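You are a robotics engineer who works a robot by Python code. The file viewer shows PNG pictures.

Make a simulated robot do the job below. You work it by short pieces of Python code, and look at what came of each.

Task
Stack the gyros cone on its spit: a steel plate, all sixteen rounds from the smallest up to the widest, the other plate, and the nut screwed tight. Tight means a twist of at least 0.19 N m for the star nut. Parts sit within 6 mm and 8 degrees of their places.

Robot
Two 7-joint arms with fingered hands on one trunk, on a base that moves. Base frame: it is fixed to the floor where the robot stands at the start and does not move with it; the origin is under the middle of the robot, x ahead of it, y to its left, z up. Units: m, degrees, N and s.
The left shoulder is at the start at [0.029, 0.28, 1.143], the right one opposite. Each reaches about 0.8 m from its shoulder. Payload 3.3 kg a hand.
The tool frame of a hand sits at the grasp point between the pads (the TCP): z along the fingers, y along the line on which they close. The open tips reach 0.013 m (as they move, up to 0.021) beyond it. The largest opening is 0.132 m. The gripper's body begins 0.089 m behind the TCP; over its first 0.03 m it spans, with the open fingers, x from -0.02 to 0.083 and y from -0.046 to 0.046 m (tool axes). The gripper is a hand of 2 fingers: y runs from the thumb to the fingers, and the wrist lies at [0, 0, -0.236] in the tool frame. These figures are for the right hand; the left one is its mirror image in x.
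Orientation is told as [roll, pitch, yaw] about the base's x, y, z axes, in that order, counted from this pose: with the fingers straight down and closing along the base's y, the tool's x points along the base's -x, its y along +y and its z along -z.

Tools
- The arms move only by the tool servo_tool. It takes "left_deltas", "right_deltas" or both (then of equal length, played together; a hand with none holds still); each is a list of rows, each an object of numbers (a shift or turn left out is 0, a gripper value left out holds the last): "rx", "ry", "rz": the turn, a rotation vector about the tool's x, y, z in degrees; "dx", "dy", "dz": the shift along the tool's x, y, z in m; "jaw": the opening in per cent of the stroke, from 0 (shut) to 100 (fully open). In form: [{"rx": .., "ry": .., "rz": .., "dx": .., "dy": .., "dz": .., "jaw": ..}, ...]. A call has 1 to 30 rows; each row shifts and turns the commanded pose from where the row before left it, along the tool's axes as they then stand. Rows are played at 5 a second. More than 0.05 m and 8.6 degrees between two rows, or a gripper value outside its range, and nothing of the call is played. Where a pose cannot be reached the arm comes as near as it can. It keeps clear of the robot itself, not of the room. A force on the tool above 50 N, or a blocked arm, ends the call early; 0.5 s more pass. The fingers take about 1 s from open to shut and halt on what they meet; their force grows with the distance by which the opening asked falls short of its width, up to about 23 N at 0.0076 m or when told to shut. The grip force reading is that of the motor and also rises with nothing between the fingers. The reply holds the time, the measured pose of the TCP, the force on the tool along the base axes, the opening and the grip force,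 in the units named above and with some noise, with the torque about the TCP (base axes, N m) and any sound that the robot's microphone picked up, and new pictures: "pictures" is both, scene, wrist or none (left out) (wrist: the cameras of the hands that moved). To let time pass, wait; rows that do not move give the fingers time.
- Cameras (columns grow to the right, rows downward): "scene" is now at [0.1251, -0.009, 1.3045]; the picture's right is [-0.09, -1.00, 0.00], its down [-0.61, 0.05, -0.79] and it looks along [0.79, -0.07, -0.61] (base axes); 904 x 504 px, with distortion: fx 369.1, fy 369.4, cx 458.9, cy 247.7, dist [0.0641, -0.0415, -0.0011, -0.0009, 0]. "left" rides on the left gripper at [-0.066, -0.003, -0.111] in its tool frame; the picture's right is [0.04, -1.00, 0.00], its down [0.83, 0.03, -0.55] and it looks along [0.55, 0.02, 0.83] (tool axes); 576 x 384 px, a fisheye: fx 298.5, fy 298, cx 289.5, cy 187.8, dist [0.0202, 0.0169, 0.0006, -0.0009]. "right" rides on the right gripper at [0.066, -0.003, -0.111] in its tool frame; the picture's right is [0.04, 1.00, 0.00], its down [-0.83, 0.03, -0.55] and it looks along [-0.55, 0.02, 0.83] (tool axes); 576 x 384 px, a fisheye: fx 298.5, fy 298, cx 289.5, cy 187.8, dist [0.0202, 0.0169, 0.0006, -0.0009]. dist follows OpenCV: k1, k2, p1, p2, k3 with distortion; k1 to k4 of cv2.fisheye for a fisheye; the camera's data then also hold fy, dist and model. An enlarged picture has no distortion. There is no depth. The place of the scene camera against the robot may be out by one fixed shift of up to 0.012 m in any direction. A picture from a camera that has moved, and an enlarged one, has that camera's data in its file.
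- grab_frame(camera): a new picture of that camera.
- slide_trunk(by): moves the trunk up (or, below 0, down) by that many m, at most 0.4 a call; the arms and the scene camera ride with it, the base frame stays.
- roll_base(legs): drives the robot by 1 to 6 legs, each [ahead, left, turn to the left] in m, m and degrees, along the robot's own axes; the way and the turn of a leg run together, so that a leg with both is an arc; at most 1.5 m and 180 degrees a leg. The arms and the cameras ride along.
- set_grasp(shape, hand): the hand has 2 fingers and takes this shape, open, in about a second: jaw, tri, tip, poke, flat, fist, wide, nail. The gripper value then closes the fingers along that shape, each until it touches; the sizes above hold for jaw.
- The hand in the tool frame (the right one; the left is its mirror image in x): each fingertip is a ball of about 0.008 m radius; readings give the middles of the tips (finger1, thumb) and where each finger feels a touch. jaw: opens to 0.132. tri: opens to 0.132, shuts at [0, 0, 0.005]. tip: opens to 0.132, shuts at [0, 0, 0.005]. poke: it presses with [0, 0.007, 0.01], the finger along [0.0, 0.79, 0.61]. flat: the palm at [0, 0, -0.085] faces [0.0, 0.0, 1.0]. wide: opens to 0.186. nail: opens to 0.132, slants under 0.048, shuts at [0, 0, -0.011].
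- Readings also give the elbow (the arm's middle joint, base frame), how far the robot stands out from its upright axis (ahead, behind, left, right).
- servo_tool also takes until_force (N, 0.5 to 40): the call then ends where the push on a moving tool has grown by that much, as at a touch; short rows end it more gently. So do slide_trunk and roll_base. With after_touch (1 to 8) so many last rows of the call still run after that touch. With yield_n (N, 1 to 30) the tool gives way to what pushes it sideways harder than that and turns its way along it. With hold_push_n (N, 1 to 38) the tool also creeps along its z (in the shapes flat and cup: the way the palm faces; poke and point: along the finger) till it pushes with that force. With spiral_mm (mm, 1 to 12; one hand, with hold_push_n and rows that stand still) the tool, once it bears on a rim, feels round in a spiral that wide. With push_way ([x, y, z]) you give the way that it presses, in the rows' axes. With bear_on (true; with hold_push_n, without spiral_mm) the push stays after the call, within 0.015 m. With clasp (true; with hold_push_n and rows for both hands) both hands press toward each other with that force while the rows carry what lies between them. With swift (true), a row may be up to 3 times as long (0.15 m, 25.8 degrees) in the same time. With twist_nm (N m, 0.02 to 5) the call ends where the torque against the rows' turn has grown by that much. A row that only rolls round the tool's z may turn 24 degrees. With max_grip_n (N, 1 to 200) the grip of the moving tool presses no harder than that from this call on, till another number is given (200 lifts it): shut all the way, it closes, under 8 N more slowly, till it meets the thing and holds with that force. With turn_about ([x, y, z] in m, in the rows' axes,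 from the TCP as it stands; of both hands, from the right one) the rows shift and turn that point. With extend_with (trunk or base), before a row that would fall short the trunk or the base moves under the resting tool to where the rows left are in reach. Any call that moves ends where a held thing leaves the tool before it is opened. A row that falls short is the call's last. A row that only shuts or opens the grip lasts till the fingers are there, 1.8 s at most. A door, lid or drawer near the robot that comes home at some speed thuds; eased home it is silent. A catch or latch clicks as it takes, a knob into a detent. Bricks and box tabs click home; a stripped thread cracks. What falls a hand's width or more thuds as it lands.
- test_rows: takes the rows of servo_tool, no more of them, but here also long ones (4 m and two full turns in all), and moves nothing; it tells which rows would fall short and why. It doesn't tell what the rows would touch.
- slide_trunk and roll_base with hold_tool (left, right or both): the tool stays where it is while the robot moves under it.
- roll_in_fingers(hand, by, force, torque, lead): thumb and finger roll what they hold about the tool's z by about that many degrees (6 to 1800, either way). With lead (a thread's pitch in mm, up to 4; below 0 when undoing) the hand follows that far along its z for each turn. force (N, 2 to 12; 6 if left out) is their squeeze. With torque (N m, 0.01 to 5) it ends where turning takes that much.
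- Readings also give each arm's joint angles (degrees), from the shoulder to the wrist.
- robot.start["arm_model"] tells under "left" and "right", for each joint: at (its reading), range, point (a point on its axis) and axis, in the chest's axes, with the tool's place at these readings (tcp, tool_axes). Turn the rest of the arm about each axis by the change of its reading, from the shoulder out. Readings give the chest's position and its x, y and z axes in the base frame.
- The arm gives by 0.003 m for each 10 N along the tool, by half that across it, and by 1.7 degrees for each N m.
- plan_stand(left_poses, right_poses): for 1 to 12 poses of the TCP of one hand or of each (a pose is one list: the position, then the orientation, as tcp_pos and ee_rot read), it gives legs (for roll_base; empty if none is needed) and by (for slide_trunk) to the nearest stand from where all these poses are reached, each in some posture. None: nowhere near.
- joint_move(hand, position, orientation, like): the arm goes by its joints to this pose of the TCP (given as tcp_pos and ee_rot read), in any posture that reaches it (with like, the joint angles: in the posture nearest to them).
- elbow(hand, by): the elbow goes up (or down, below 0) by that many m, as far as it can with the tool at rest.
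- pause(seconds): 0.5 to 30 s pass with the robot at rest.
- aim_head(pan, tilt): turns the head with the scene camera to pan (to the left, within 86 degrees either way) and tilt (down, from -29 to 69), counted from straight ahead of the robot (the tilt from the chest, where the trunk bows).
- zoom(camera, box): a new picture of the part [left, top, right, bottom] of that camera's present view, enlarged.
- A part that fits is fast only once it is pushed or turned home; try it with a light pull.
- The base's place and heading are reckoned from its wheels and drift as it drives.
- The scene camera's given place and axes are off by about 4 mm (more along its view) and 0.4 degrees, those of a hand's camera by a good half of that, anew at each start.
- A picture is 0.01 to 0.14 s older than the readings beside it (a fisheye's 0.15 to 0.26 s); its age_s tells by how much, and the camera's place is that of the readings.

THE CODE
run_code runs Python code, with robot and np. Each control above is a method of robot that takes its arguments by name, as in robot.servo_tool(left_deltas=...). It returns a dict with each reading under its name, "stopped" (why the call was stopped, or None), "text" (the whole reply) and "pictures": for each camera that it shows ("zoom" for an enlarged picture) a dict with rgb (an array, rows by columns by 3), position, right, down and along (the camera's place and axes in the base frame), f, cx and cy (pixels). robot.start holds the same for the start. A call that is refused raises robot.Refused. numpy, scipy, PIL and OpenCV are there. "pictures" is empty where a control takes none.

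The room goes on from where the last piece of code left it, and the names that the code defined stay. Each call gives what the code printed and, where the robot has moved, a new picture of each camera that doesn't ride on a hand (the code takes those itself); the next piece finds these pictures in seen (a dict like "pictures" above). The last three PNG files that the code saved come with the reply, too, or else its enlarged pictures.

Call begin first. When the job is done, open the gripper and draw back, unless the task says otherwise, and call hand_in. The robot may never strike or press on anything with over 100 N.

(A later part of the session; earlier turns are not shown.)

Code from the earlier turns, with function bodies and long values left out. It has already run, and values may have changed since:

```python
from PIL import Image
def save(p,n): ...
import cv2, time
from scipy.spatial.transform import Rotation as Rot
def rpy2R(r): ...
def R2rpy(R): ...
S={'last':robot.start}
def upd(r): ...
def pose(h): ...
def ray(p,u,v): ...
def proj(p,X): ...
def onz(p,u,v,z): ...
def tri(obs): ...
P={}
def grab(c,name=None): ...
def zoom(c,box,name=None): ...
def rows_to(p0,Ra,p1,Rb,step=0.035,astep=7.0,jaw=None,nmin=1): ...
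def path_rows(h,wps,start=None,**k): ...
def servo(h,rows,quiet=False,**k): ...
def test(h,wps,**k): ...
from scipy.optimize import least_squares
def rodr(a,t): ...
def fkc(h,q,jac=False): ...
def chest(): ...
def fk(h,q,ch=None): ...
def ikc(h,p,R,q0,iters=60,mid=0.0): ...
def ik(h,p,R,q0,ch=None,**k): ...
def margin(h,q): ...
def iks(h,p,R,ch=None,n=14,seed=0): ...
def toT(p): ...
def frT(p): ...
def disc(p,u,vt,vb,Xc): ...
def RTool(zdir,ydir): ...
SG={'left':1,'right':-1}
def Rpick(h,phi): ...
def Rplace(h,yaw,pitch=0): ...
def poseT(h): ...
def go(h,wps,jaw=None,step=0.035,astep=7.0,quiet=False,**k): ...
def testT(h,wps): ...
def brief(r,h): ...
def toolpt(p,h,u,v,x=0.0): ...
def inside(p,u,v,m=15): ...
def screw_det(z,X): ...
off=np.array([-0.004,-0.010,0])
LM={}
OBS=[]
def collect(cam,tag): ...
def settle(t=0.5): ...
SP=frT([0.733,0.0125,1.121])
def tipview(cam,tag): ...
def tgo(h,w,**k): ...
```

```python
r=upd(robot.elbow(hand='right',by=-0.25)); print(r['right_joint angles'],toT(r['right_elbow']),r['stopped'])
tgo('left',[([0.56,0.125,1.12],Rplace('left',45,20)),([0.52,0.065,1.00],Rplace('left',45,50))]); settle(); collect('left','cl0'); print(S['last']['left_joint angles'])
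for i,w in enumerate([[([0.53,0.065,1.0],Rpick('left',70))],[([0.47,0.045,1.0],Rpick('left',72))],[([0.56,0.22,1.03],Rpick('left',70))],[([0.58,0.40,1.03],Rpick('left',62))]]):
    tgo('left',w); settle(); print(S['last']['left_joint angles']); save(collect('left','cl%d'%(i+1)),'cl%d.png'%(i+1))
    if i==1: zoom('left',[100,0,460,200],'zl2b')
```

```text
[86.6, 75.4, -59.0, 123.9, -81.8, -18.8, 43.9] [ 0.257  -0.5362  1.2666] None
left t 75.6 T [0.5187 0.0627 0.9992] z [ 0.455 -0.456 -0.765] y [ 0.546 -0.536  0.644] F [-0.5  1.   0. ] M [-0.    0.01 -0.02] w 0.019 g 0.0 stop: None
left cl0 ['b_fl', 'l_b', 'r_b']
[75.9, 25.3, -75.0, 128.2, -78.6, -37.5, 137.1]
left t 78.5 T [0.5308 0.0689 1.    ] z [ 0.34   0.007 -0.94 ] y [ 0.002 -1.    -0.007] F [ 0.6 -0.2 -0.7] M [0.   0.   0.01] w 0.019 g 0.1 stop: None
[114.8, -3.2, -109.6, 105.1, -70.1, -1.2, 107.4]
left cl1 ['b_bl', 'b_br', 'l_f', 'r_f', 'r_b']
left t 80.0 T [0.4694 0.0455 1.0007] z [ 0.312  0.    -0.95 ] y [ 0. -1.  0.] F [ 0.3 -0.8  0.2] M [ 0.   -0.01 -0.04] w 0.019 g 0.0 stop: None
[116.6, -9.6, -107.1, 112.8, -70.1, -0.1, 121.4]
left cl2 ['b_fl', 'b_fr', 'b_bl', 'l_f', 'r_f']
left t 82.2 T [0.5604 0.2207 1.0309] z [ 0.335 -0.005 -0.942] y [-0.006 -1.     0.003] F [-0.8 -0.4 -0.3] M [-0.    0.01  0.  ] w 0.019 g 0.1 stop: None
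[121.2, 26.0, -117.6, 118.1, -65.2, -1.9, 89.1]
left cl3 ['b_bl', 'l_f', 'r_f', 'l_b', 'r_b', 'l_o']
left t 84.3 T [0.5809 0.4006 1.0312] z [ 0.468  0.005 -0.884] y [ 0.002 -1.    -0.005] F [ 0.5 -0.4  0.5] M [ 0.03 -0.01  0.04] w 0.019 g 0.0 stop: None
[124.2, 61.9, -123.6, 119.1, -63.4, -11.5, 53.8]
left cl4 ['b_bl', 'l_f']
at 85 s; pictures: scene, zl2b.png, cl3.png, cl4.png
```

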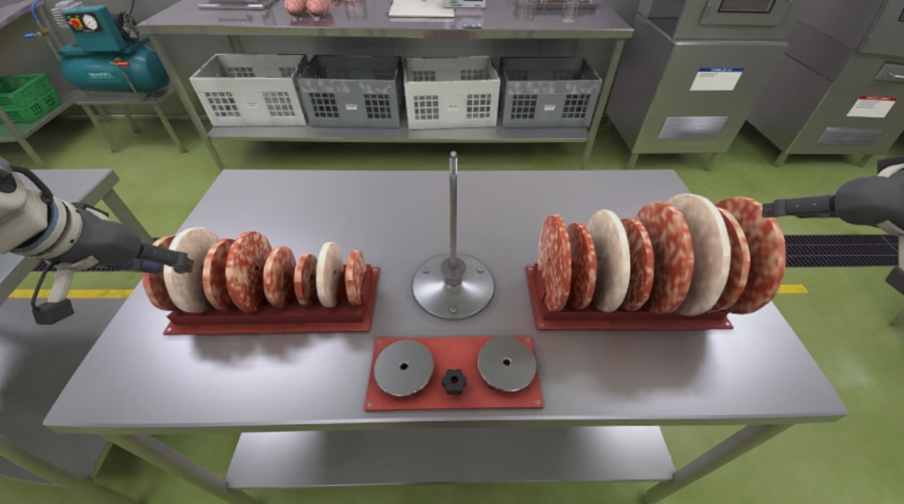

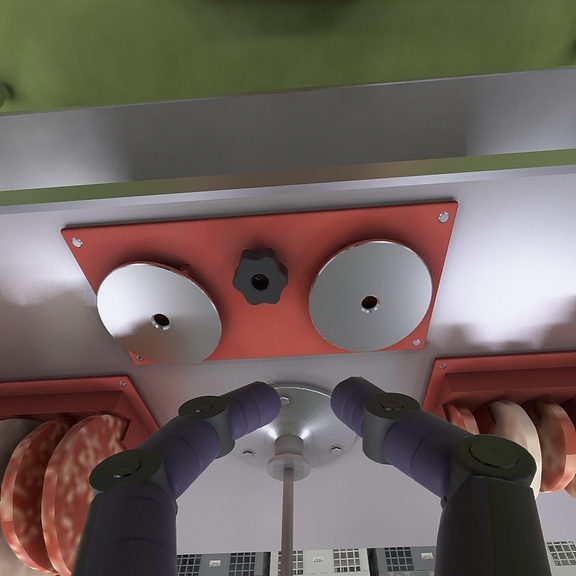

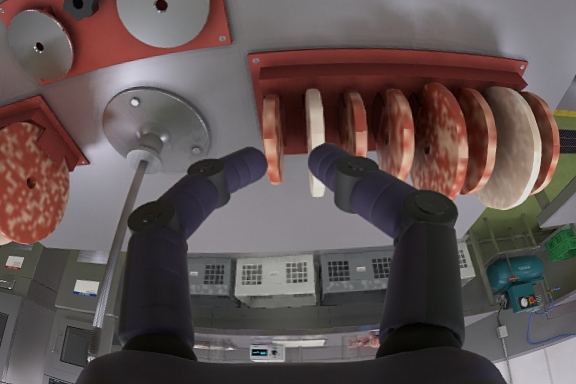

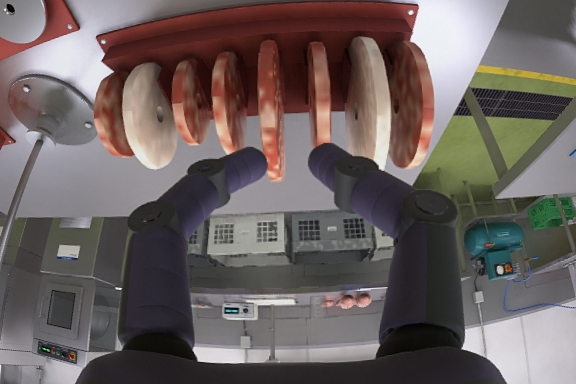

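```python
def cdat(p): return {k:w for k,w in p.items() if k!='rgb'}
OB2=list(OBS)+[('left','lt0','tip',cdat(P['lt0']),197,319),('left','lt0','thb',cdat(P['lt0']),406,311),('left','lt1','tip',cdat(P['lt1']),184,325),('left','lt1','thb',cdat(P['lt1']),413,315),
 ('right','rA','tip',cdat(P['rA_tip']),392,312),('right','rA','thb',cdat(P['rA_tip']),227,306),('right','rB','tip',cdat(P['rB_tip']),205,527),('right','rB','thb',cdat(P['rB_tip']),28,519),('scene','zS3','tip',cdat(P['zS3']),448,34.5)]
L0=dict(LM); L0['tip']=SP.copy(); L0['thb']=SP-[0,0,0.038]
names=list(L0); cams=['left','right','scene']
def corr(p,c):
    Rc=np.stack([p['right'],p['down'],p['along']],1); U,_,Vt=np.linalg.svd(Rc); Rc=U@Vt
    Rn=Rc@Rot.from_rotvec(c[3:6]).as_matrix(); q=dict(p)
    q['position']=np.array(p['position'])+Rc@c[:3]; q['right'],q['down'],q['along']=Rn.T
    return q
def resid(x,prior=True):
    cs={c:x[6*i:6*i+6] for i,c in enumerate(cams)}; Ls={n:x[18+3*i:21+3*i] for i,n in enumerate(names)}; out=[]
    for cam,tag,nm,p,u,v in OB2:
        q=corr(p,cs[cam]); o,d=ray(q,u,v); e=np.cross(d,Ls[nm]-o); out+=list(e/0.0007)
    if prior:
        for c in cams: out+=list(cs[c][:3]/(0.01 if c=='scene' else 0.0025))+list(cs[c][3:]/np.radians(0.4 if c=='scene' else 0.25))
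    return np.array(out)
x0=np.r_[np.zeros(18),np.concatenate([L0[n] for n in names])]
sol=least_squares(resid,x0,loss='soft_l1',x_scale=0.001); x=sol.x
CAL={c:x[6*i:6*i+6] for i,c in enumerate(cams)}
for c in cams: print(c,CAL[c][:3]*1000,np.degrees(CAL[c][3:]))
LMf={n:x[18+3*i:21+3*i] for i,n in enumerate(names)}
for n in names: print(n,toT(LMf[n]))
e=np.linalg.norm(resid(x,False).reshape(-1,3),axis=1)*0.7
print([(o[1],o[2],round(k,1)) for o,k in zip(OB2,e.tolist())])
```

```text
left [-0.6191  0.4925 -2.8383] [-0.4188  0.0488  0.1691]
right [ 0.355   0.8208 -2.4616] [ 0.0497 -0.0554 -0.1131]
scene [ 8.0993 -0.6661 -3.4606] [-0.1303  0.3122 -0.4624]
b_fl [0.4874 0.1454 0.8039]
b_fr [ 0.4899 -0.1248  0.8096]
b_bl [0.599  0.1474 0.8053]
b_br [ 0.6042 -0.1238  0.8036]
l_f [0.6312 0.1806 0.8047]
r_f [ 0.6372 -0.1562  0.8043]
l_b [0.7762 0.1856 0.8032]
r_b [ 0.7795 -0.1536  0.8058]
l_o [0.6199 0.5289 0.8139]
r_o [ 0.6376 -0.5014  0.8147]
tip [0.7343 0.0138 1.1206]
thb [0.7348 0.0139 1.0821]
[('cs1', 'b_fl', 0.5), ('cs1', 'b_fr', 0.3), ('cs1', 'b_bl', 0.3), ('cs1', 'b_br', 0.7), ('cs1', 'l_f', 0.4), ('cs1', 'r_f', 0.4), ('cs1', 'l_b', 0.4), ('cs1', 'r_b', 0.2), ('cs1', 'l_o', 0.1), ('cs1', 'r_o', 0.1), ('cr0', 'b_fr', 0.3), ('cr0', 'l_b', 0.4), ('cr0', 'r_b', 1.4), ('cr1', 'b_bl', 0.8), ('cr1', 'b_br', 0.8), ('cr1', 'l_f', 0.4), ('cr1', 'r_f', 0.6), ('cr1', 'l_b', 0.5), ('cr2', 'b_bl', 0.2), ('cr2', 'b_br', 0.2), ('cr2', 'l_f', 0.4), ('cr2', 'r_f', 0.2), ('cr2', 'l_b', 0.6), ('cr2', 'r_b', 1.4), ('cr2', 'r_o', 0.1), ('cr3', 'b_fl', 0.4), ('cr3', 'b_fr', 0.6), ('cr3', 'b_bl', 0.9), ('cr3', 'b_br', 0.4), ('cr3', 'l_f', 1.3), ('cr3', 'r_f', 0.5), ('cla0', 'l_b', 1.1), ('cla1', 'r_b', 0.5), ('cl0', 'b_fl', 1.0), ('cl0', 'l_b', 0.9), ('cl0', 'r_b', 1.1), ('cl1', 'b_bl', 0.9), ('cl1',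 'b_br', 0.4), ('cl1', 'l_f', 0.9), ('cl1', 'r_f', 0.6), ('cl1', 'r_b', 0.5), ('cl2', 'b_fl', 0.7), ('cl2', 'b_fr', 0.1), ('cl2', 'b_bl', 1.3), ('cl2', 'l_f', 1.2), ('cl2', 'r_f', 1.6), ('cl3', 'b_bl', 0.4), ('cl3', 'l_f', 0.7), ('cl3', 'r_f', 0.1), ('cl3', 'l_b', 9.9), ('cl3', 'r_b', 0.5), ('cl3', 'l_o', 0.1), ('cl4', 'b_bl', 0.4), ('cl4', 'l_f', 0.4), ('lt0', 'tip', 0.2), ('lt0', 'thb', 0.3), ('lt1', 'tip', 0.8), ('lt1', 'thb', 0.3), ('rA', 'tip', 0.4), ('rA', 'thb', 0.7), ('rB', 'tip', 0.4), ('rB', 'thb', 1.3), ('zS3', 'tip', 0.8)]
at 85 s; pictures: none, as the robot has not moved
```

```python
OB2=[o for o in OB2 if not (o[1]=='cl3' and o[2]=='l_b')]
def resid2(x):
    zs=np.array([x[20+3*i] for i,n in enumerate(names) if n not in('tip','thb')])
    return np.r_[resid(x),(zs-zs.mean())/0.0005]
sol=least_squares(resid2,x,loss='soft_l1',x_scale=0.001); x=sol.x
CAL={c:x[6*i:6*i+6] for i,c in enumerate(cams)}
for c in cams: print(c,CAL[c][:3]*1000,np.degrees(CAL[c][3:]))
LMf={n:x[18+3*i:21+3*i] for i,n in enumerate(names)}
for n in names: print(n,toT(LMf[n]))
e=np.linalg.norm(resid(x,False).reshape(-1,3),axis=1)*0.7; print(e.mean(),e.max())
def C(n,cam): return corr(P[n] if isinstance(n,str) else n,CAL[cam])
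for nm,a,b,c in [('pl L',(210,222),(318,326),(369,304)),('pl R',(698,204),(115,326),(160,321)),('nut',(448,289),(224,297),(259,282))]:
    X,e=tri([(C('zP3','scene'),*a),(C('zr3b','right'),*b),(C('zl2b','left'),*c)]); print(nm,toT(X),np.round(e,4))
X,e=tri([(C('rA_base','right'),299,343),(C('rB_base','right'),262,335),(C('zS3','scene'),447,341)]); print('collar',toT(X),e)
save(P['zR3'],'zR3.png')
```

```text
left [ 0.0547  0.5854 -3.024 ] [-0.3731 -0.0338  0.1218]
right [ 0.0995  1.0228 -2.97  ] [ 0.0622  0.0006 -0.1283]
scene [ 7.9637 -1.6299 -4.4952] [-0.2125  0.3383 -0.4829]
b_fl [0.4865 0.145  0.8054]
b_fr [ 0.4911 -0.1265  0.8055]
b_bl [0.5986 0.1474 0.8055]
b_br [ 0.6032 -0.1236  0.8052]
l_f [0.6305 0.1806 0.8053]
r_f [ 0.6365 -0.156   0.8052]
l_b [0.7736 0.1841 0.8055]
r_b [ 0.7796 -0.1541  0.8056]
l_o [0.6244 0.5368 0.8055]
r_o [ 0.6431 -0.5107  0.8054]
tip [0.7343 0.0137 1.1206]
thb [0.7346 0.0138 1.082 ]
0.6070843999194907 2.0599825362682336
pl L [0.5447 0.0952 0.8209] [0.0008 0.0005 0.001 ]
pl R [ 0.5491 -0.0799  0.8262] [0.0008 0.0006 0.0006]
nut [0.5126 0.0092 0.8364] [0.0008 0.0004 0.0004]
collar [0.7347 0.0137 0.858 ] [0.0009794417826008703, 0.0016699312638721593, 0.000819002654677642]
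at 85 s; pictures: zR3.png
```

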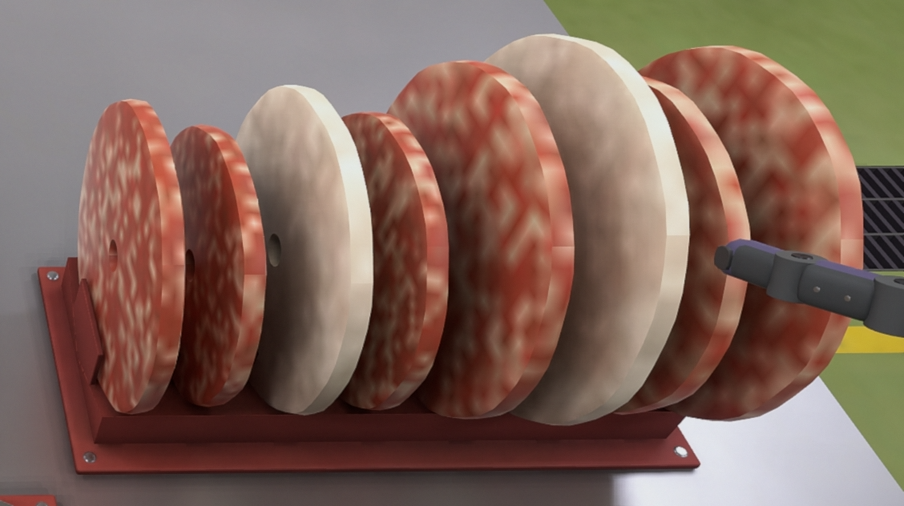

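```python
spb=(LMf['tip']+LMf['thb'])/2
TH=np.radians(25.52); RT=Rot.from_euler('z',TH).as_matrix(); OT=np.array([spb[0],spb[1],0])
for n in names: print(n,toT(LMf[n]))
XR=(toT(LMf['r_f'])[0]+toT(LMf['r_b'])[0])/2; XL=(toT(LMf['l_f'])[0]+toT(LMf['l_b'])[0])/2
def disc2(p,top,bot,Xc):
    a=[];ds=[]
    for u,v in (top,bot):
        o,d=ray(p,u,v); d=d@RT; a.append(np.arctan2(-d[2],d[0])); ds.append(d)
    o=toT(o); m=(a[0]+a[1])/2; L=(Xc-o[0])/np.cos(m); hf=(a[1]-a[0])/2; Lt=L*np.cos(hf)
    ys=[o[1]+d[1]*Lt/np.hypot(d[0],d[2]) for d in ds]
    return 2*L*np.sin(hf), o[2]-L*np.sin(m), ys
RR=[((131,99),(133,413)),((205,125),(211,406)),((289,85),(301,414)),((368,113),(381,409)),((463,61),(470,418)),((548,34),(561,424)),((640,74),(630,414)),((717,45),(723,420))]
LL=[((768,177),(765,368)),((672,149),(668,375)),((598,191),(596,367)),((508,164),(500,373)),((412,113),(402,388)),((328,137),(320,381)),((228,100),(215,390)),((150,126),(135,385))]
RD={}
for side,lst,pn,Xc in (('R',RR,'zR3',XR),('L',LL,'zL3',XL)):
    for i,(a,b) in enumerate(lst):
        D,z,ys=disc2(C(pn,'scene'),a,b,Xc); RD[side+str(i+1)]=dict(D=D,z=z,x=Xc,y=float(np.mean(ys)))
        print(side,i+1,'D',round(D,4),'zc',round(z,4),'bot',round(z-D/2,4),np.round(ys,4))
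ORDER=sorted(RD,key=lambda k:RD[k]['D']); print(ORDER, np.round(np.diff([RD[k]['D'] for k in ORDER]),4), XR,XL)
for nm,a,b,c in [('pl L',(210,222),(318,326),(369,304)),('pl R',(698,204),(115,326),(160,321)),('nut',(448,289),(224,297),(259,282))]:
    X,e=tri([(C('zP3','scene'),*a),(C('zr3b','right'),*b),(C('zl2b','left'),*c)]); print(nm,toT(X),np.round(e,4))
z=C('zP3','scene')
print('plate L dia',np.linalg.norm(onz(z,71,232,0.822)-onz(z,351,225,0.822)),'R',np.linalg.norm(onz(z,560,207,0.826)-onz(z,836,218,0.826)),'nut',np.linalg.norm(onz(z,388,292,0.834)-onz(z,509,288,0.834)),'hole',np.linalg.norm(onz(z,193,226,0.82)-onz(z,229,226,0.82)),np.linalg.norm(onz(z,188,222,0.822)-onz(z,233,222,0.822)))
print(toT(S['last']['chest position']))
```

```text
b_fl [-0.2455  0.1356  0.8054]
b_fr [-0.2458 -0.1359  0.8055]
b_bl [-0.1335  0.1361  0.8055]
b_br [-0.1337 -0.135   0.8052]
l_f [-0.101   0.1686  0.8053]
r_f [-0.101  -0.168   0.8052]
l_b [0.0422 0.1696 0.8055]
r_b [ 0.0421 -0.1686  0.8056]
l_o [-0.1007  0.5249  0.8055]
r_o [-0.1007 -0.5228  0.8054]
tip [-0.0002 -0.      1.1206]
thb [0.0002 0.     1.082 ]
R 1 D 0.1782 zc 0.9048 bot 0.8157 [-0.1866 -0.1847]
R 2 D 0.1613 zc 0.8962 bot 0.8155 [-0.2316 -0.2314]
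R 3 D 0.1862 zc 0.9095 bot 0.8164 [-0.2749 -0.2778]
R 4 D 0.1698 zc 0.8992 bot 0.8143 [-0.3246 -0.3273]
R 5 D 0.2008 zc 0.917 bot 0.8166 [-0.3698 -0.3692]
R 6 D 0.2174 zc 0.9252 bot 0.8165 [-0.4122 -0.4152]
R 7 D 0.1927 zc 0.9124 bot 0.816 [-0.4734 -0.4619]
R 8 D 0.2105 zc 0.9216 bot 0.8163 [-0.51   -0.5079]
L 1 D 0.1047 zc 0.8659 bot 0.8135 [0.1823 0.1824]
L 2 D 0.1225 zc 0.8754 bot 0.8142 [0.2322 0.2322]
L 3 D 0.0967 zc 0.8613 bot 0.8129 [0.2768 0.2753]
L 4 D 0.1135 zc 0.8709 bot 0.8141 [0.3225 0.3236]
L 5 D 0.1466 zc 0.8865 bot 0.8132 [0.3669 0.3684]
L 6 D 0.1309 zc 0.8799 bot 0.8144 [0.415  0.4149]
L 7 D 0.1533 zc 0.8919 bot 0.8153 [0.4609 0.4628]
L 8 D 0.138 zc 0.8838 bot 0.8148 [0.5071 0.5094]
['L3', 'L1', 'L4', 'L2', 'L6', 'L8', 'L5', 'L7', 'R2', 'R4', 'R1', 'R3', 'R7', 'R5', 'R8', 'R6'] [0.008  0.0088 0.009  0.0084 0.0071 0.0086 0.0067 0.008  0.0085 0.0084 0.008  0.0065 0.008  0.0098 0.0068] -0.029432845706645387 -0.029389871654160873
pl L [-0.1883  0.0848  0.8209] [0.0008 0.0005 0.001 ]
pl R [-0.187  -0.0904  0.8262] [0.0008 0.0006 0.0006]
nut [-0.2219 -0.0006  0.8364] [0.0008 0.0004 0.0004]
plate L dia 0.10012028200268654 R 0.09919476203215598 nut 0.041549504876973786 hole 0.012958599483430474 0.01617130036741611
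[-0.5917  0.0136  1.2618]
at 85 s; pictures: none, as the robot has not moved
```

```python
def Rz(a): return Rot.from_euler('z',a,degrees=True).as_matrix()
def Rgen(h,yaw,phi): return Rz(-SG[h]*yaw)@Rpick(h,phi)
PL=np.array([-0.1883,0.0848,0.8195]); 
for i,k in enumerate(['L%d'%j for j in range(1,9)]): print(k,round(RD[k]['y']-(0.1845+0.0463*i),4),end='; ')
print()
for yaw in (50,65,80):
    R=Rgen('left',yaw,45)
    w=[([-0.17,0.22,1.0],Rgen('left',yaw/2,50)),(PL+[0,0,0.07],R),(PL,R),(PL+[0,0,0.1],R),([-0.12,0.03,1.14],Rgen('left',45,45)),([0,0,1.14],Rgen('left',35,45)),([0,0,0.86],Rgen('left',35,45))]
    print(yaw,testT('left',w))
    q=S['last']['left_joint angles']
    for p,RR_ in w:
        q,e,a=ik('left',frT(p),RR_,q,mid=0.3); print('   ',q.round(0),round(e,4),toT(fk('left',q)[2][3]).round(2))
```

```text
L1 -0.0022; L2 0.0014; L3 -0.001; L4 -0.0003; L5 -0.002; L6 -0.001; L7 -0.0005; L8 -0.0004; 
50 every row is in reach
left fingertips at the last pose, as now bent (base frame): [[0.912, -0.011, 0.856], [0.918, 0.023, 0.856]]
    [ 89.  53. -94. 132. -60. -35.  46.] 0.0 [-0.37  0.51  1.26]
    [ 46.  39. -72. 113. -35. -37. -15.] 0.0 [-0.39  0.45  1.1 ]
    [ 31.  34. -65. 101. -25. -33. -36.] 0.0 [-0.43  0.43  1.05]
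    [ 48.  39. -67. 117. -46. -38.  -8.] 0.0 [-0.38  0.45  1.11]
    [110.  24. -92. 107. -57. -12.  41.] 0.0 [-0.31  0.38  1.35]
    [104.   6. -89.  65. -57.  -9.  26.] 0.0 [-0.29  0.29  1.33]
    [ 60.   1. -75.  46. -26. -23. -21.] 0.0 [-0.32  0.27  1.12]
65 every row is in reach
left fingertips at the last pose, as now bent (base frame): [[0.912, -0.011, 0.856], [0.918, 0.023, 0.856]]
    [ 83.  58. -86. 130. -57. -29.  30.] 0.0 [-0.39  0.52  1.24]
    [ 51.  40. -73. 105. -40. -19. -25.] 0.0 [-0.38  0.46  1.12]
    [ 39.  35. -66.  93. -35. -17. -41.] 0.0 [-0.4   0.44  1.07]
    [ 54.  41. -70. 109. -46. -19. -20.] 0.0 [-0.37  0.46  1.13]
    [110.  24. -92. 107. -57. -12.  41.] 0.0 [-0.31  0.38  1.35]
    [104.   6. -89.  65. -57.  -9.  26.] 0.0 [-0.29  0.29  1.33]
    [ 60.   1. -75.  46. -26. -23. -21.] 0.0 [-0.32  0.27  1.12]
80 every row is in reach
left fingertips at the last pose, as now bent (base frame): [[0.912, -0.011, 0.856], [0.918, 0.023, 0.856]]
    [ 79.  61. -82. 127. -54. -21.  18.] 0.0 [-0.4   0.53  1.23]
    [ 58.  38. -77.  95. -45.  -1. -36.] 0.0 [-0.36  0.45  1.14]
    [ 48.  33. -73.  81. -43.   0. -50.] 0.0 [-0.37  0.42  1.09]
    [ 62.  39. -76.  99. -48.  -1. -31.] 0.0 [-0.35  0.45  1.15]
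    [110.  24. -92. 107. -57. -12.  41.] 0.0 [-0.31  0.38  1.35]
    [104.   6. -89.  65. -57.  -9.  26.] 0.0 [-0.29  0.29  1.33]
    [ 60.   1. -75.  46. -26. -23. -21.] 0.0 [-0.32  0.27  1.12]
at 85 s; pictures: scene
```

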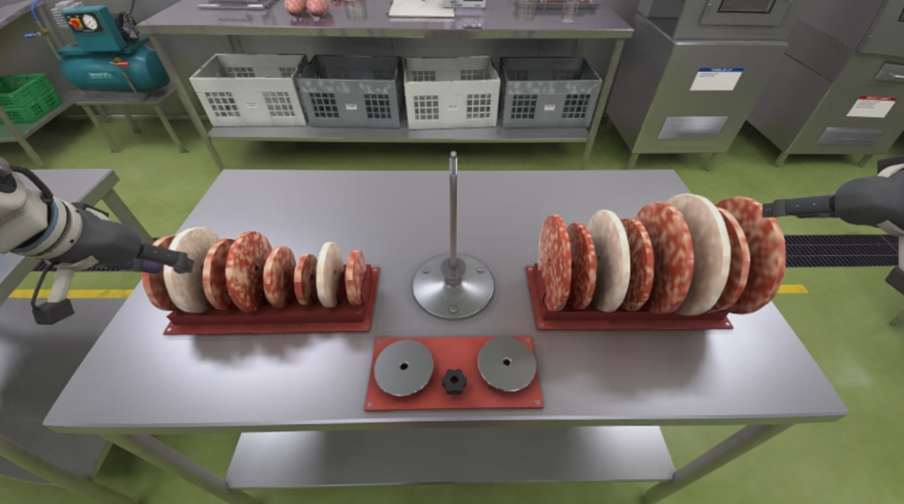

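```python
R=Rgen('left',65,45); zT=(RT.T@R)[:,2]
tgo('left',[([-0.17,0.22,1.0],Rgen('left',32,50)),(PL+[0,0,0.08],R)],jaw=94)
tgo('left',[(PL-0.005*zT+[0,0,0.03],R)],step=0.02); settle(); brief(S['last'],'left'); print(S['last']['left_fingertips'])
p=grab('left','lp'); u,v=proj(C(p,'left'),frT(PL))[0]; print(u,v)
zoom('left',[u-170,max(v-100,0),u+170,v+100],'lpz'); zoom('scene',[330,290,480,430],'spz')
```

```text
left t 87.8 T [-0.1873  0.0857  0.8996] z [ 0.305 -0.638 -0.707] y [-0.904 -0.427 -0.005] F [-0.3  1.   0.1] M [-0.02 -0.01  0.  ] w 0.124 g 0.0 stop: None
left t 88.9 T [-0.1899  0.0877  0.8514] z [ 0.299 -0.644 -0.705] y [-0.906 -0.423  0.002] F [0.7 0.  1. ] M [-0.02 -0.01 -0.01] w 0.124 g 0.0 stop: None
left t 89.4 T [-0.1897  0.0881  0.8513] z [ 0.299 -0.644 -0.705] y [-0.906 -0.423  0.002] F [-0.6  0.4  0.2] M [0.04 0.01 0.02] w 0.124 g 0.0 stop: None
[[-0.0005, 0.0688, 0.0057], [0.0002, -0.0705, 0.0055]]
285.9801240750781 106.629147998461
at 89 s; pictures: scene, lp.png, lpz.png, spz.png
```

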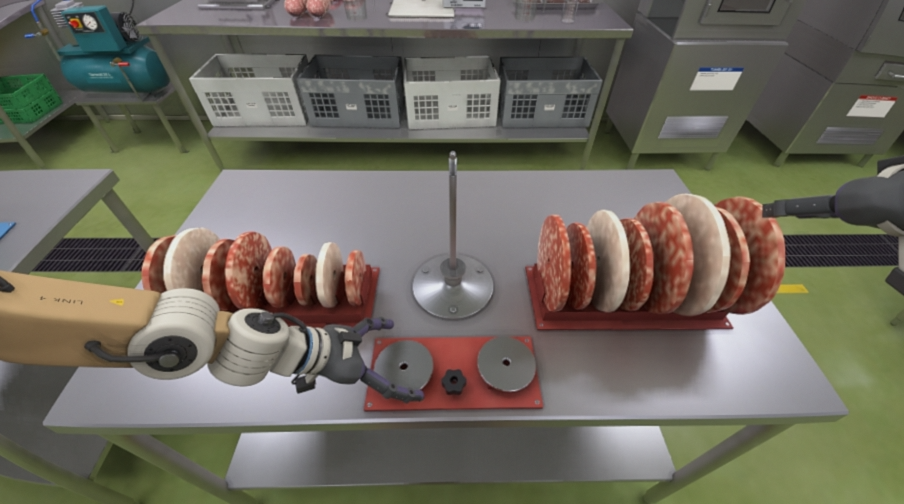

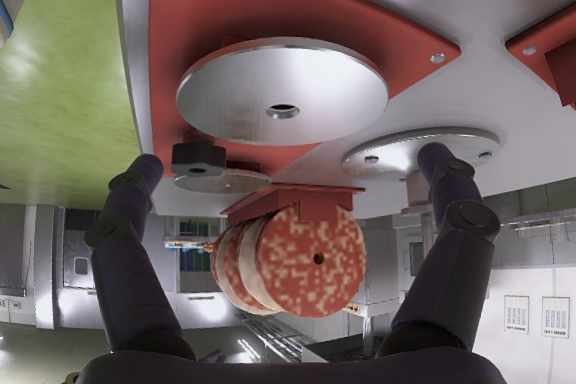

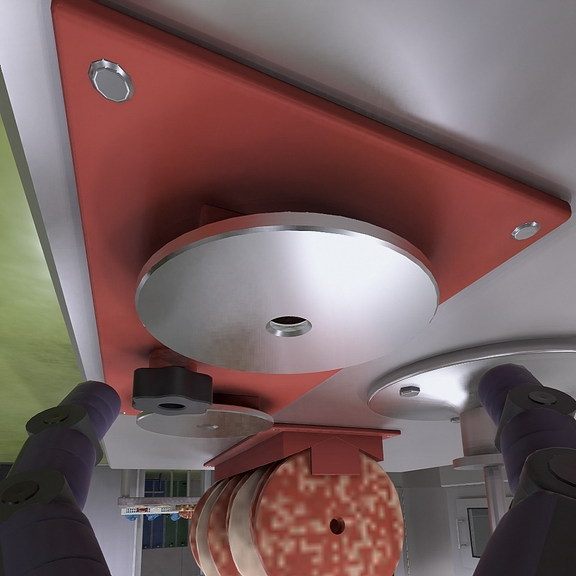

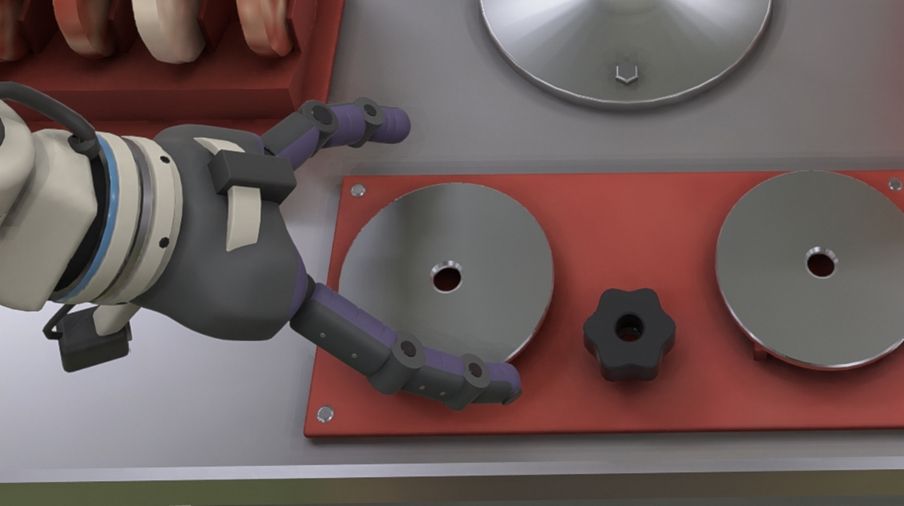

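```python
a=C('lpz','left');b=C('spz','scene')
X,e=tri([(a,289,326),(b,446,276)]); print(toT(X),e)
for z in (0.820,0.821,0.822,0.823):
    n_=toT(onz(a,289,229,z));f_=toT(onz(a,289,374,z)); print(z,np.linalg.norm(n_-f_),(n_+f_)/2,toT(onz(a,289,326,z)))
o,d1=ray(a,289,229);_,d2=ray(a,289,211); pn=onz(a,289,229,0.8215); L=np.linalg.norm((pn-o)[:2])-0.001
print('rim bottom z',o[2]+d2[2]*L/np.linalg.norm(d2[:2]))
for u,v,nm in((110,79,'b_fl'),(525,230,'b_bl')): print(nm,toT(onz(a,u,v,0.8055)),toT(LMf[nm]))
X,e=tri([(a,172,405),(b,629,328)]); print('nut',toT(X),e)
X,e=tri([(a,210,425),(b,821,262)]); print('plR',toT(X),e)
```

```text
[-0.1897  0.0853  0.8228] [0.0003857855919830623, 0.000385785591983175]
0.82 0.10531363107182969 [-0.1875  0.0794  0.82  ] [-0.1879  0.0802  0.82  ]
0.821 0.10369769526773867 [-0.1884  0.0813  0.821 ] [-0.1887  0.0821  0.821 ]
0.822 0.1020817594636477 [-0.1892  0.0832  0.822 ] [-0.1895  0.0841  0.822 ]
0.823 0.10046582365955657 [-0.19    0.0852  0.823 ] [-0.1903  0.086   0.823 ]
rim bottom z 0.8175385907080368
b_fl [-0.2467  0.1367  0.8055] [-0.2455  0.1356  0.8054]
b_bl [-0.1337  0.1364  0.8055] [-0.1335  0.1361  0.8055]
nut [-0.2202  0.0002  0.8325] [7.267747420744075e-05, 7.267747420749685e-05]
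plR [-0.1837 -0.0909  0.8223] [0.0004723973919859859, 0.0004723973919860348]
at 89 s; pictures: none, as the robot has not moved
```

```python
def tipsT(h):
    p,R=poseT(h); return np.array([p+R@np.array(t) for t in S['last'][h+'_fingertips']])
def fine(h,p,R,tol=0.0007,n=3,**k):
    for i in range(n):
        q,Q=poseT(h); ang=np.degrees(np.linalg.norm(Rot.from_matrix((RT@Q).T@R).as_rotvec()))
        if np.linalg.norm(q-p)<tol and ang<0.6: break
        r=go(h,[(p,R)],step=0.015,quiet=True,**k)
        if r['stopped']: raise RuntimeError(r['stopped'])
    brief(S['last'],h)
PL=np.array([-0.190,0.0853,0.8205])
r=servo('left',[{'jaw':88}]*2,quiet=True); print(r['left_fingertips'])
tp=PL-0.0055*zT
tgo('left',[(tp+[0,0,0.004],R)],step=0.01,until_force=4)
fine('left',tp,R); print(tipsT('left'))
r=servo('left',[{'jaw':84},{'jaw':80},{'jaw':80}]); print(tipsT('left'),r['left_fingertips'])
r=servo('left',[{'jaw':77},{'jaw':74},{'jaw':71},{'jaw':68},{'jaw':66},{'jaw':66}]); print(tipsT('left'),r['left_fingertips']); print(r['text'])
grab('left','lp'); zoom('scene',[330,290,480,430],'spz')
```

```text
[[0.0004, 0.0663, 0.0047], [-0.0004, -0.0672, 0.0045]]
left t 92.0 T [-0.1923  0.0884  0.8294] z [ 0.299 -0.644 -0.705] y [-0.906 -0.423  0.002] F [-0.5  0.3  0.3] M [0.   0.   0.01] w 0.1156 g 0.0 stop: None
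left t 93.8 T [-0.1924  0.0887  0.8235] z [ 0.302 -0.642 -0.705] y [-0.905 -0.425 -0.001] F [-0.4 -0.6  0.4] M [-0.01  0.03  0.  ] w 0.1156 g 0.0 stop: None
[[-0.2508  0.0573  0.8204]
 [-0.1303  0.1147  0.8201]]
left t 95.3 T [-0.1925  0.0891  0.8233] z [ 0.302 -0.642 -0.705] y [-0.905 -0.425 -0.001] F [-0.3 -0.4 -0.4] M [-0.    0.01 -0.02] w 0.1052 g 0.0 stop: None
[[-0.2466  0.0598  0.8197]
 [-0.1353  0.1117  0.8203]] [[0.0, 0.0615, 0.005], [0.0006, -0.0613, 0.0049]]
left t 96.8 T [-0.1924  0.0892  0.8234] z [ 0.304 -0.641 -0.705] y [-0.905 -0.426 -0.002] F [-0.   0.9  1.1] M [ 0.02 -0.02  0.03] w 0.0947 g 23.1 stop: None
[[-0.2396  0.0628  0.8188]
 [-0.1409  0.1093  0.8197]] [[-0.0005, 0.0539, 0.0059], [0.0, -0.0552, 0.0054]]
time: 96.8
left_tcp_pos: [0.6985, 0.0032, 0.8234]
left_ee_rot: [-0.2, 45.2, 140.6]
left_ft_force: [-0.4, 0.8, 1.1]
left_mean force: [-0.19, 0.43, 0.15]
left_ft_torque: [0.03, -0.01, 0.03]
left_gripper_width: 0.0947
left_grip_force: 23.1
left_shape: jaw
left_fingertips: [[-0.0005, 0.0539, 0.0059], [0.0, -0.0552, 0.0054]]
left_touch: [[0.0003, 0.0494, 0.0055], [0.0012, -0.0496, 0.0066]]
left_joint angles: [73.5, 34.1, -124.4, 98.3, -1.0, -12.1, -16.3]
left_elbow: [0.4283, 0.254, 1.1734]
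right_tcp_pos: [0.9581, -0.4282, 1.1226]
right_ee_rot: [0.0, -45.0, 24.6]
right_ft_force: [0.1, -0.4, 0.6]
right_mean force: [0.06, -0.01, -0.06]
right_ft_torque: [0.03, -0.01, 0.02]
right_gripper_width: 0.0195
right_grip_force: 0.1
right_shape: jaw
right_fingertips: [[0.0001, 0.0162, 0.0052], [-0.0001, -0.018, 0.0051]]
right_joint angles: [87.1, 75.8, -61.1, 124.2, -80.2, -19.4, 43.7]
right_elbow: [0.7043, -0.6977, 1.2729]
left joints allow a turn about the tool's z of: [160.0, -210.0]
trunk travel left (down, up): [-0.545, 0.216]
robot x, y, heading: [0.3656, -0.2388, 24.7]
stands out: [0.479, 0.294, 0.498, 0.626]
chest position: [0.3724, -0.2383, 1.2635]
chest axes: [[0.91, 0.4143, -0.0145], [-0.4144, 0.9101, 0.0009], [0.0136, 0.0052, 0.9999]]
head pan, tilt: [-0.1, 45.1]
at 97 s; pictures: scene, lp.png, spz.png
```

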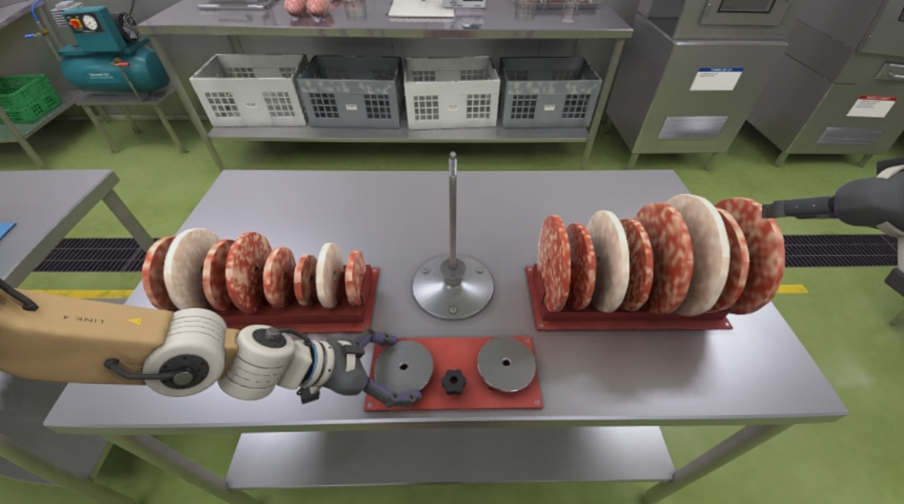

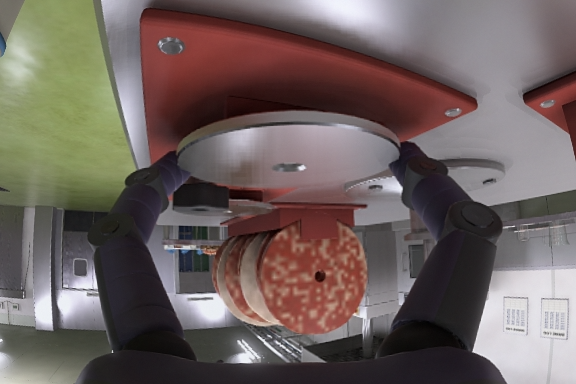

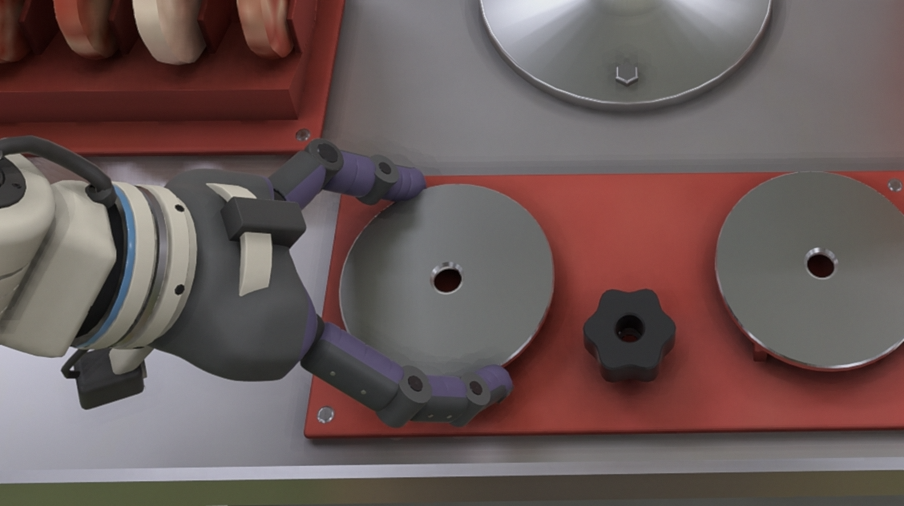

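```python
def meanF(h,t=0.6):
    r=settle(t); k=h+'_mean force'
    return np.array(r[k] if k in r else r[h+'_ft_force'])@RT
p,Q=poseT('left'); HP=Q.T@(np.array([-0.190,0.0853,0.823])-p); print('hole top in tool',HP)
z0=zoom('left',[150,90,430,230],'lpz0')
tgo('left',[(p+[0,0,0.03],None)],step=0.008); print(meanF('left'),S['last']['left_touch'])
z1=zoom('left',[150,90,430,230],'lpz1')
Image.fromarray(np.hstack([z0['rgb'],z1['rgb']])).save('cmp.png')
```

```text
hole top in tool [ 0.003  -0.0005  0.0035]
left t 98.1 T [-0.1921  0.0884  0.8554] z [ 0.302 -0.642 -0.705] y [-0.905 -0.425 -0.001] F [ 0.4  0.2 -3. ] M [ 0.    0.   -0.02] w 0.0946 g 23.1 stop: None
[-0.1864  0.1666 -3.27  ] [[0.0003, 0.0489, 0.0053], [0.0012, -0.0499, 0.006]]
at 99 s; pictures: scene, lpz0.png, lpz1.png, cmp.png
```

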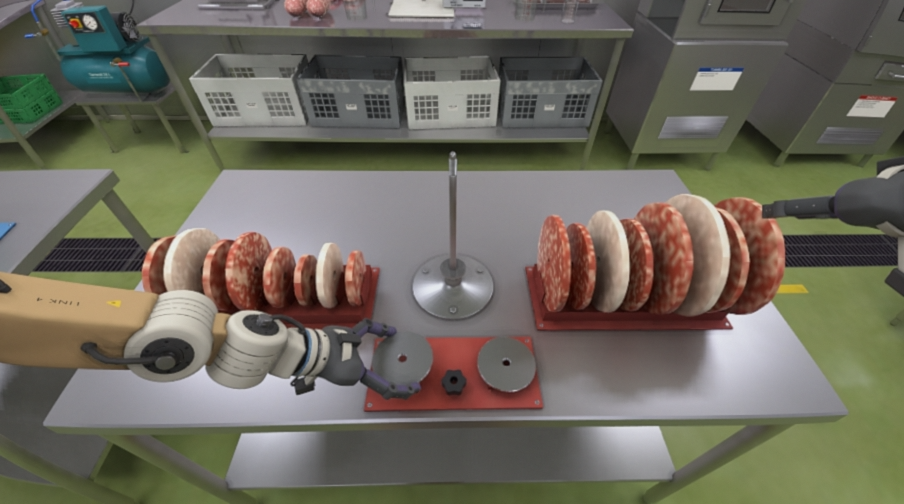

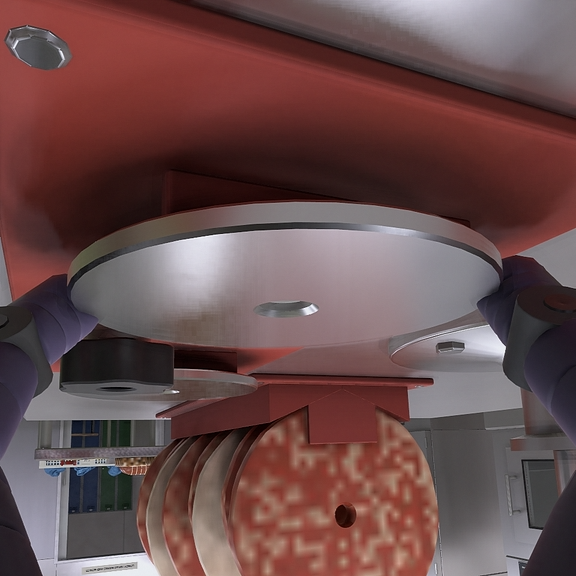

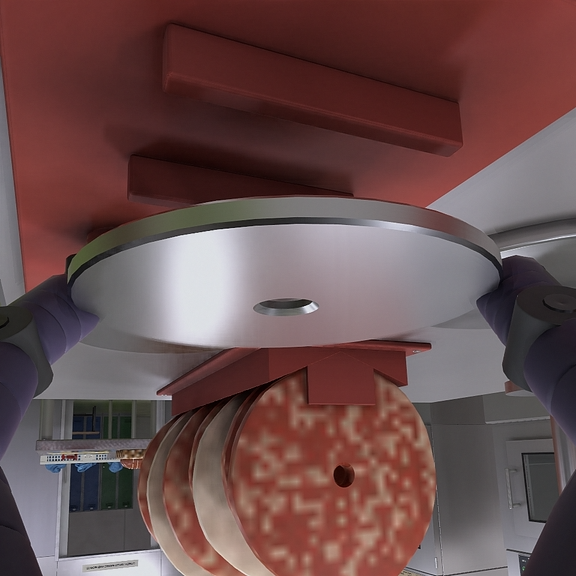

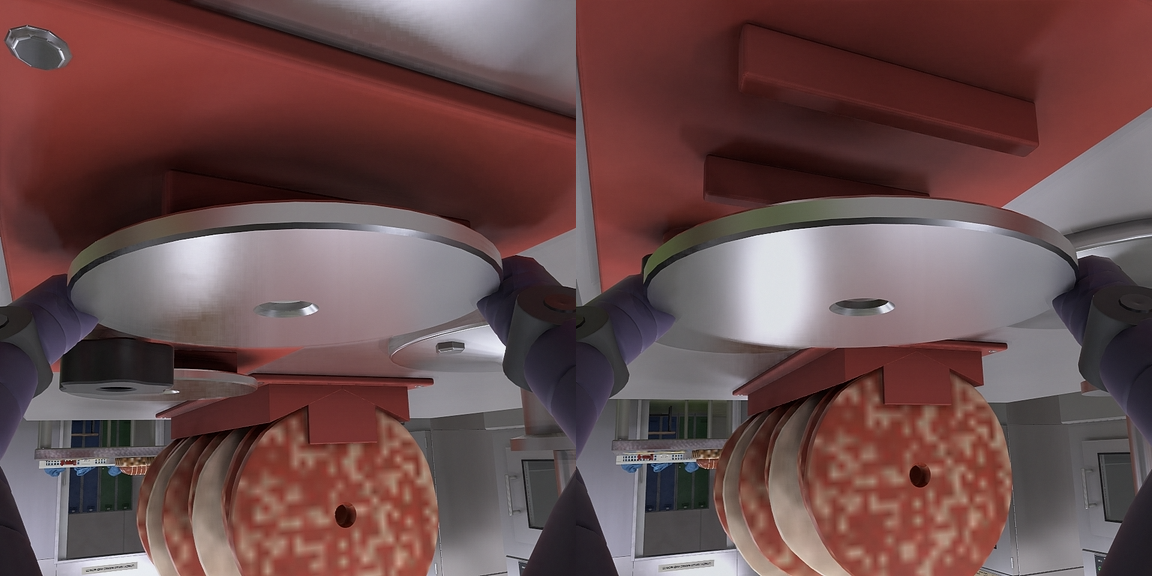

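```python
def tcp_for(pt,R,off): return np.array(pt)-(RT.T@R)@off
Rp=Rgen('left',40,45)
tgo('left',[(PL+[0,0,0.12],R),([-0.12,0.05,1.15],Rgen('left',48,45)),(tcp_for([0,0,1.15],Rp,HP),Rp)],step=0.025,astep=4)
fine('left',tcp_for([0,0,1.135],Rp,HP),Rp); print(meanF('left'),S['last']['left_touch'],S['last']['left_joint angles'])
zoom('left',[150,50,430,230],'lpz1'); zoom('scene',[390,100,520,200],'spz')
```

```text
left t 103.0 T [-0.0039  0.002   1.1499] z [ 0.546 -0.455 -0.703] y [-0.642 -0.766 -0.002] F [-0.7  0.1 -3.2] M [0.02 0.01 0.02] w 0.0946 g 22.7 stop: None
left t 105.5 T [-0.005   0.0012  1.136 ] z [ 0.543 -0.455 -0.706] y [-0.643 -0.765 -0.001] F [ 0.2  0.6 -3.4] M [ 0.01  0.03 -0.01] w 0.0946 g 22.6 stop: None
[ 0.0866  0.1581 -2.59  ] [[0.0, 0.0487, 0.0061], [0.0004, -0.0503, 0.0061]] [113.3, 8.4, -109.1, 74.1, -41.3, 1.9, 35.1]
at 106 s; pictures: scene, lpz1.png, spz.png
```

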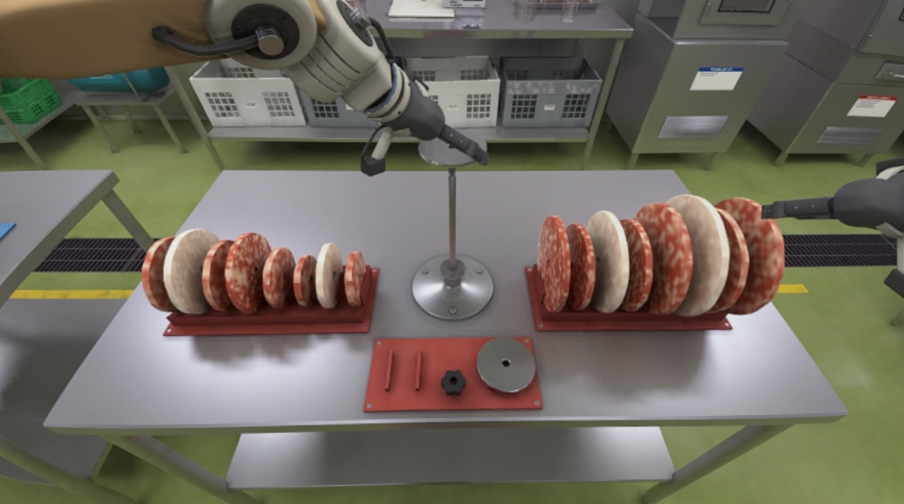

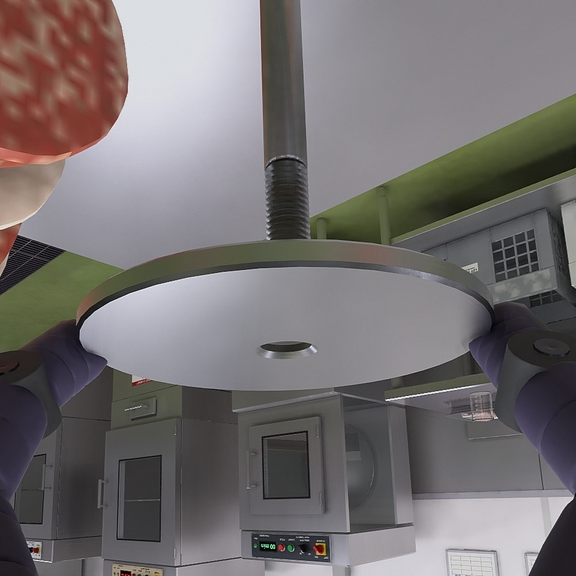

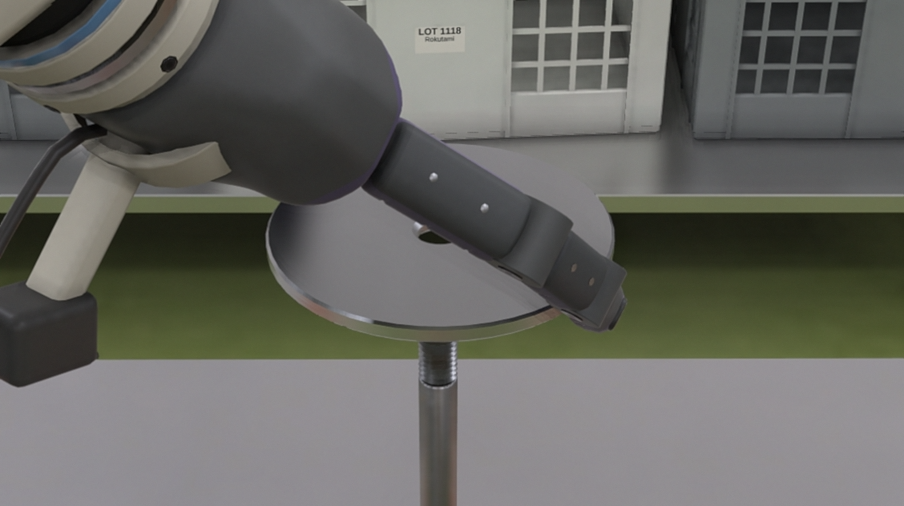

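```python
r=go('left',[(tcp_for([0,0,1.10],Rp,HP),Rp)],step=0.004,until_force=4); print(meanF('left'))
zoom('left',[150,50,430,230],'lpz1')
```

```text
left t 108.3 T [-0.0044  0.003   1.0993] z [ 0.543 -0.455 -0.706] y [-0.643 -0.765 -0.001] F [ 0.5  0.2 -3.1] M [-0.01 -0.03  0.  ] w 0.0945 g 22.3 stop: None
[ 0.6467 -0.3863 -2.95  ]
at 109 s; pictures: scene, lpz1.png
```

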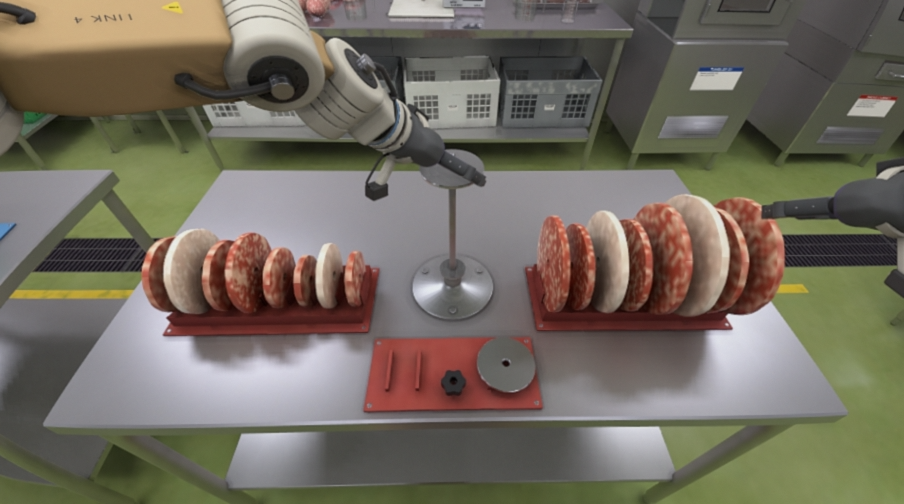

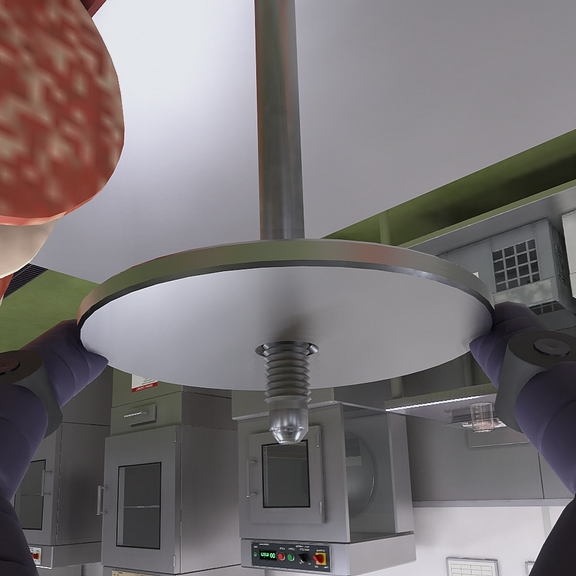

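```python
for z in (1.04,0.97,0.90,0.872):
    r=go('left',[(tcp_for([0,0,z],Rp,HP),Rp)],step=0.005,until_force=5)
    if r['stopped']: break
if not r['stopped']:
    r=go('left',[(tcp_for([0,0,0.855],Rp,HP),Rp)],step=0.0015,until_force=3)
print(meanF('left')); p,Q=poseT('left'); print(p+Q@HP)
zoom('left',[150,50,430,230],'lpz1'); zoom('scene',[380,210,530,330],'spz')
```

```text
left t 111.6 T [-0.0034  0.0024  1.0399] z [ 0.542 -0.452 -0.708] y [-0.641 -0.768 -0.001] F [ 0.3  0.1 -2.8] M [ 0.01 -0.    0.01] w 0.0946 g 22.4 stop: None
left t 114.8 T [-0.0041  0.0035  0.9713] z [ 0.543 -0.451 -0.708] y [-0.641 -0.767 -0.002] F [ 1.3 -0.2 -2.1] M [0.03 0.02 0.01] w 0.0945 g 21.6 stop: None
left t 118.3 T [-0.0038  0.0014  0.8997] z [ 0.538 -0.456 -0.708] y [-0.643 -0.766  0.005] F [-0.3  1.6 -2.6] M [ 0.02 -0.01  0.  ] w 0.0943 g 21.3 stop: None
left t 119.9 T [-0.0021  0.0031  0.872 ] z [ 0.538 -0.457 -0.708] y [-0.642 -0.766  0.006] F [-0.2 -0.7 -2.8] M [0.02 0.01 0.01] w 0.0943 g 22.6 stop: None
left t 121.7 T [-0.0041  0.0044  0.8693] z [ 0.54  -0.459 -0.706] y [-0.647 -0.763  0.001] F [1.8 1.  0.1] M [ 0.03 -0.01 -0.03] w 0.0943 g 21.7 stop: stopped in row 6 (left hand): the force on the tool changed by as much as was asked; the commanded pose now lies on the row's line, as far along as the tool got
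[ 0.7682  0.3092 -0.36  ]
[-0.0003  0.0019  0.8689]
at 122 s; pictures: scene, lpz1.png, spz.png
```

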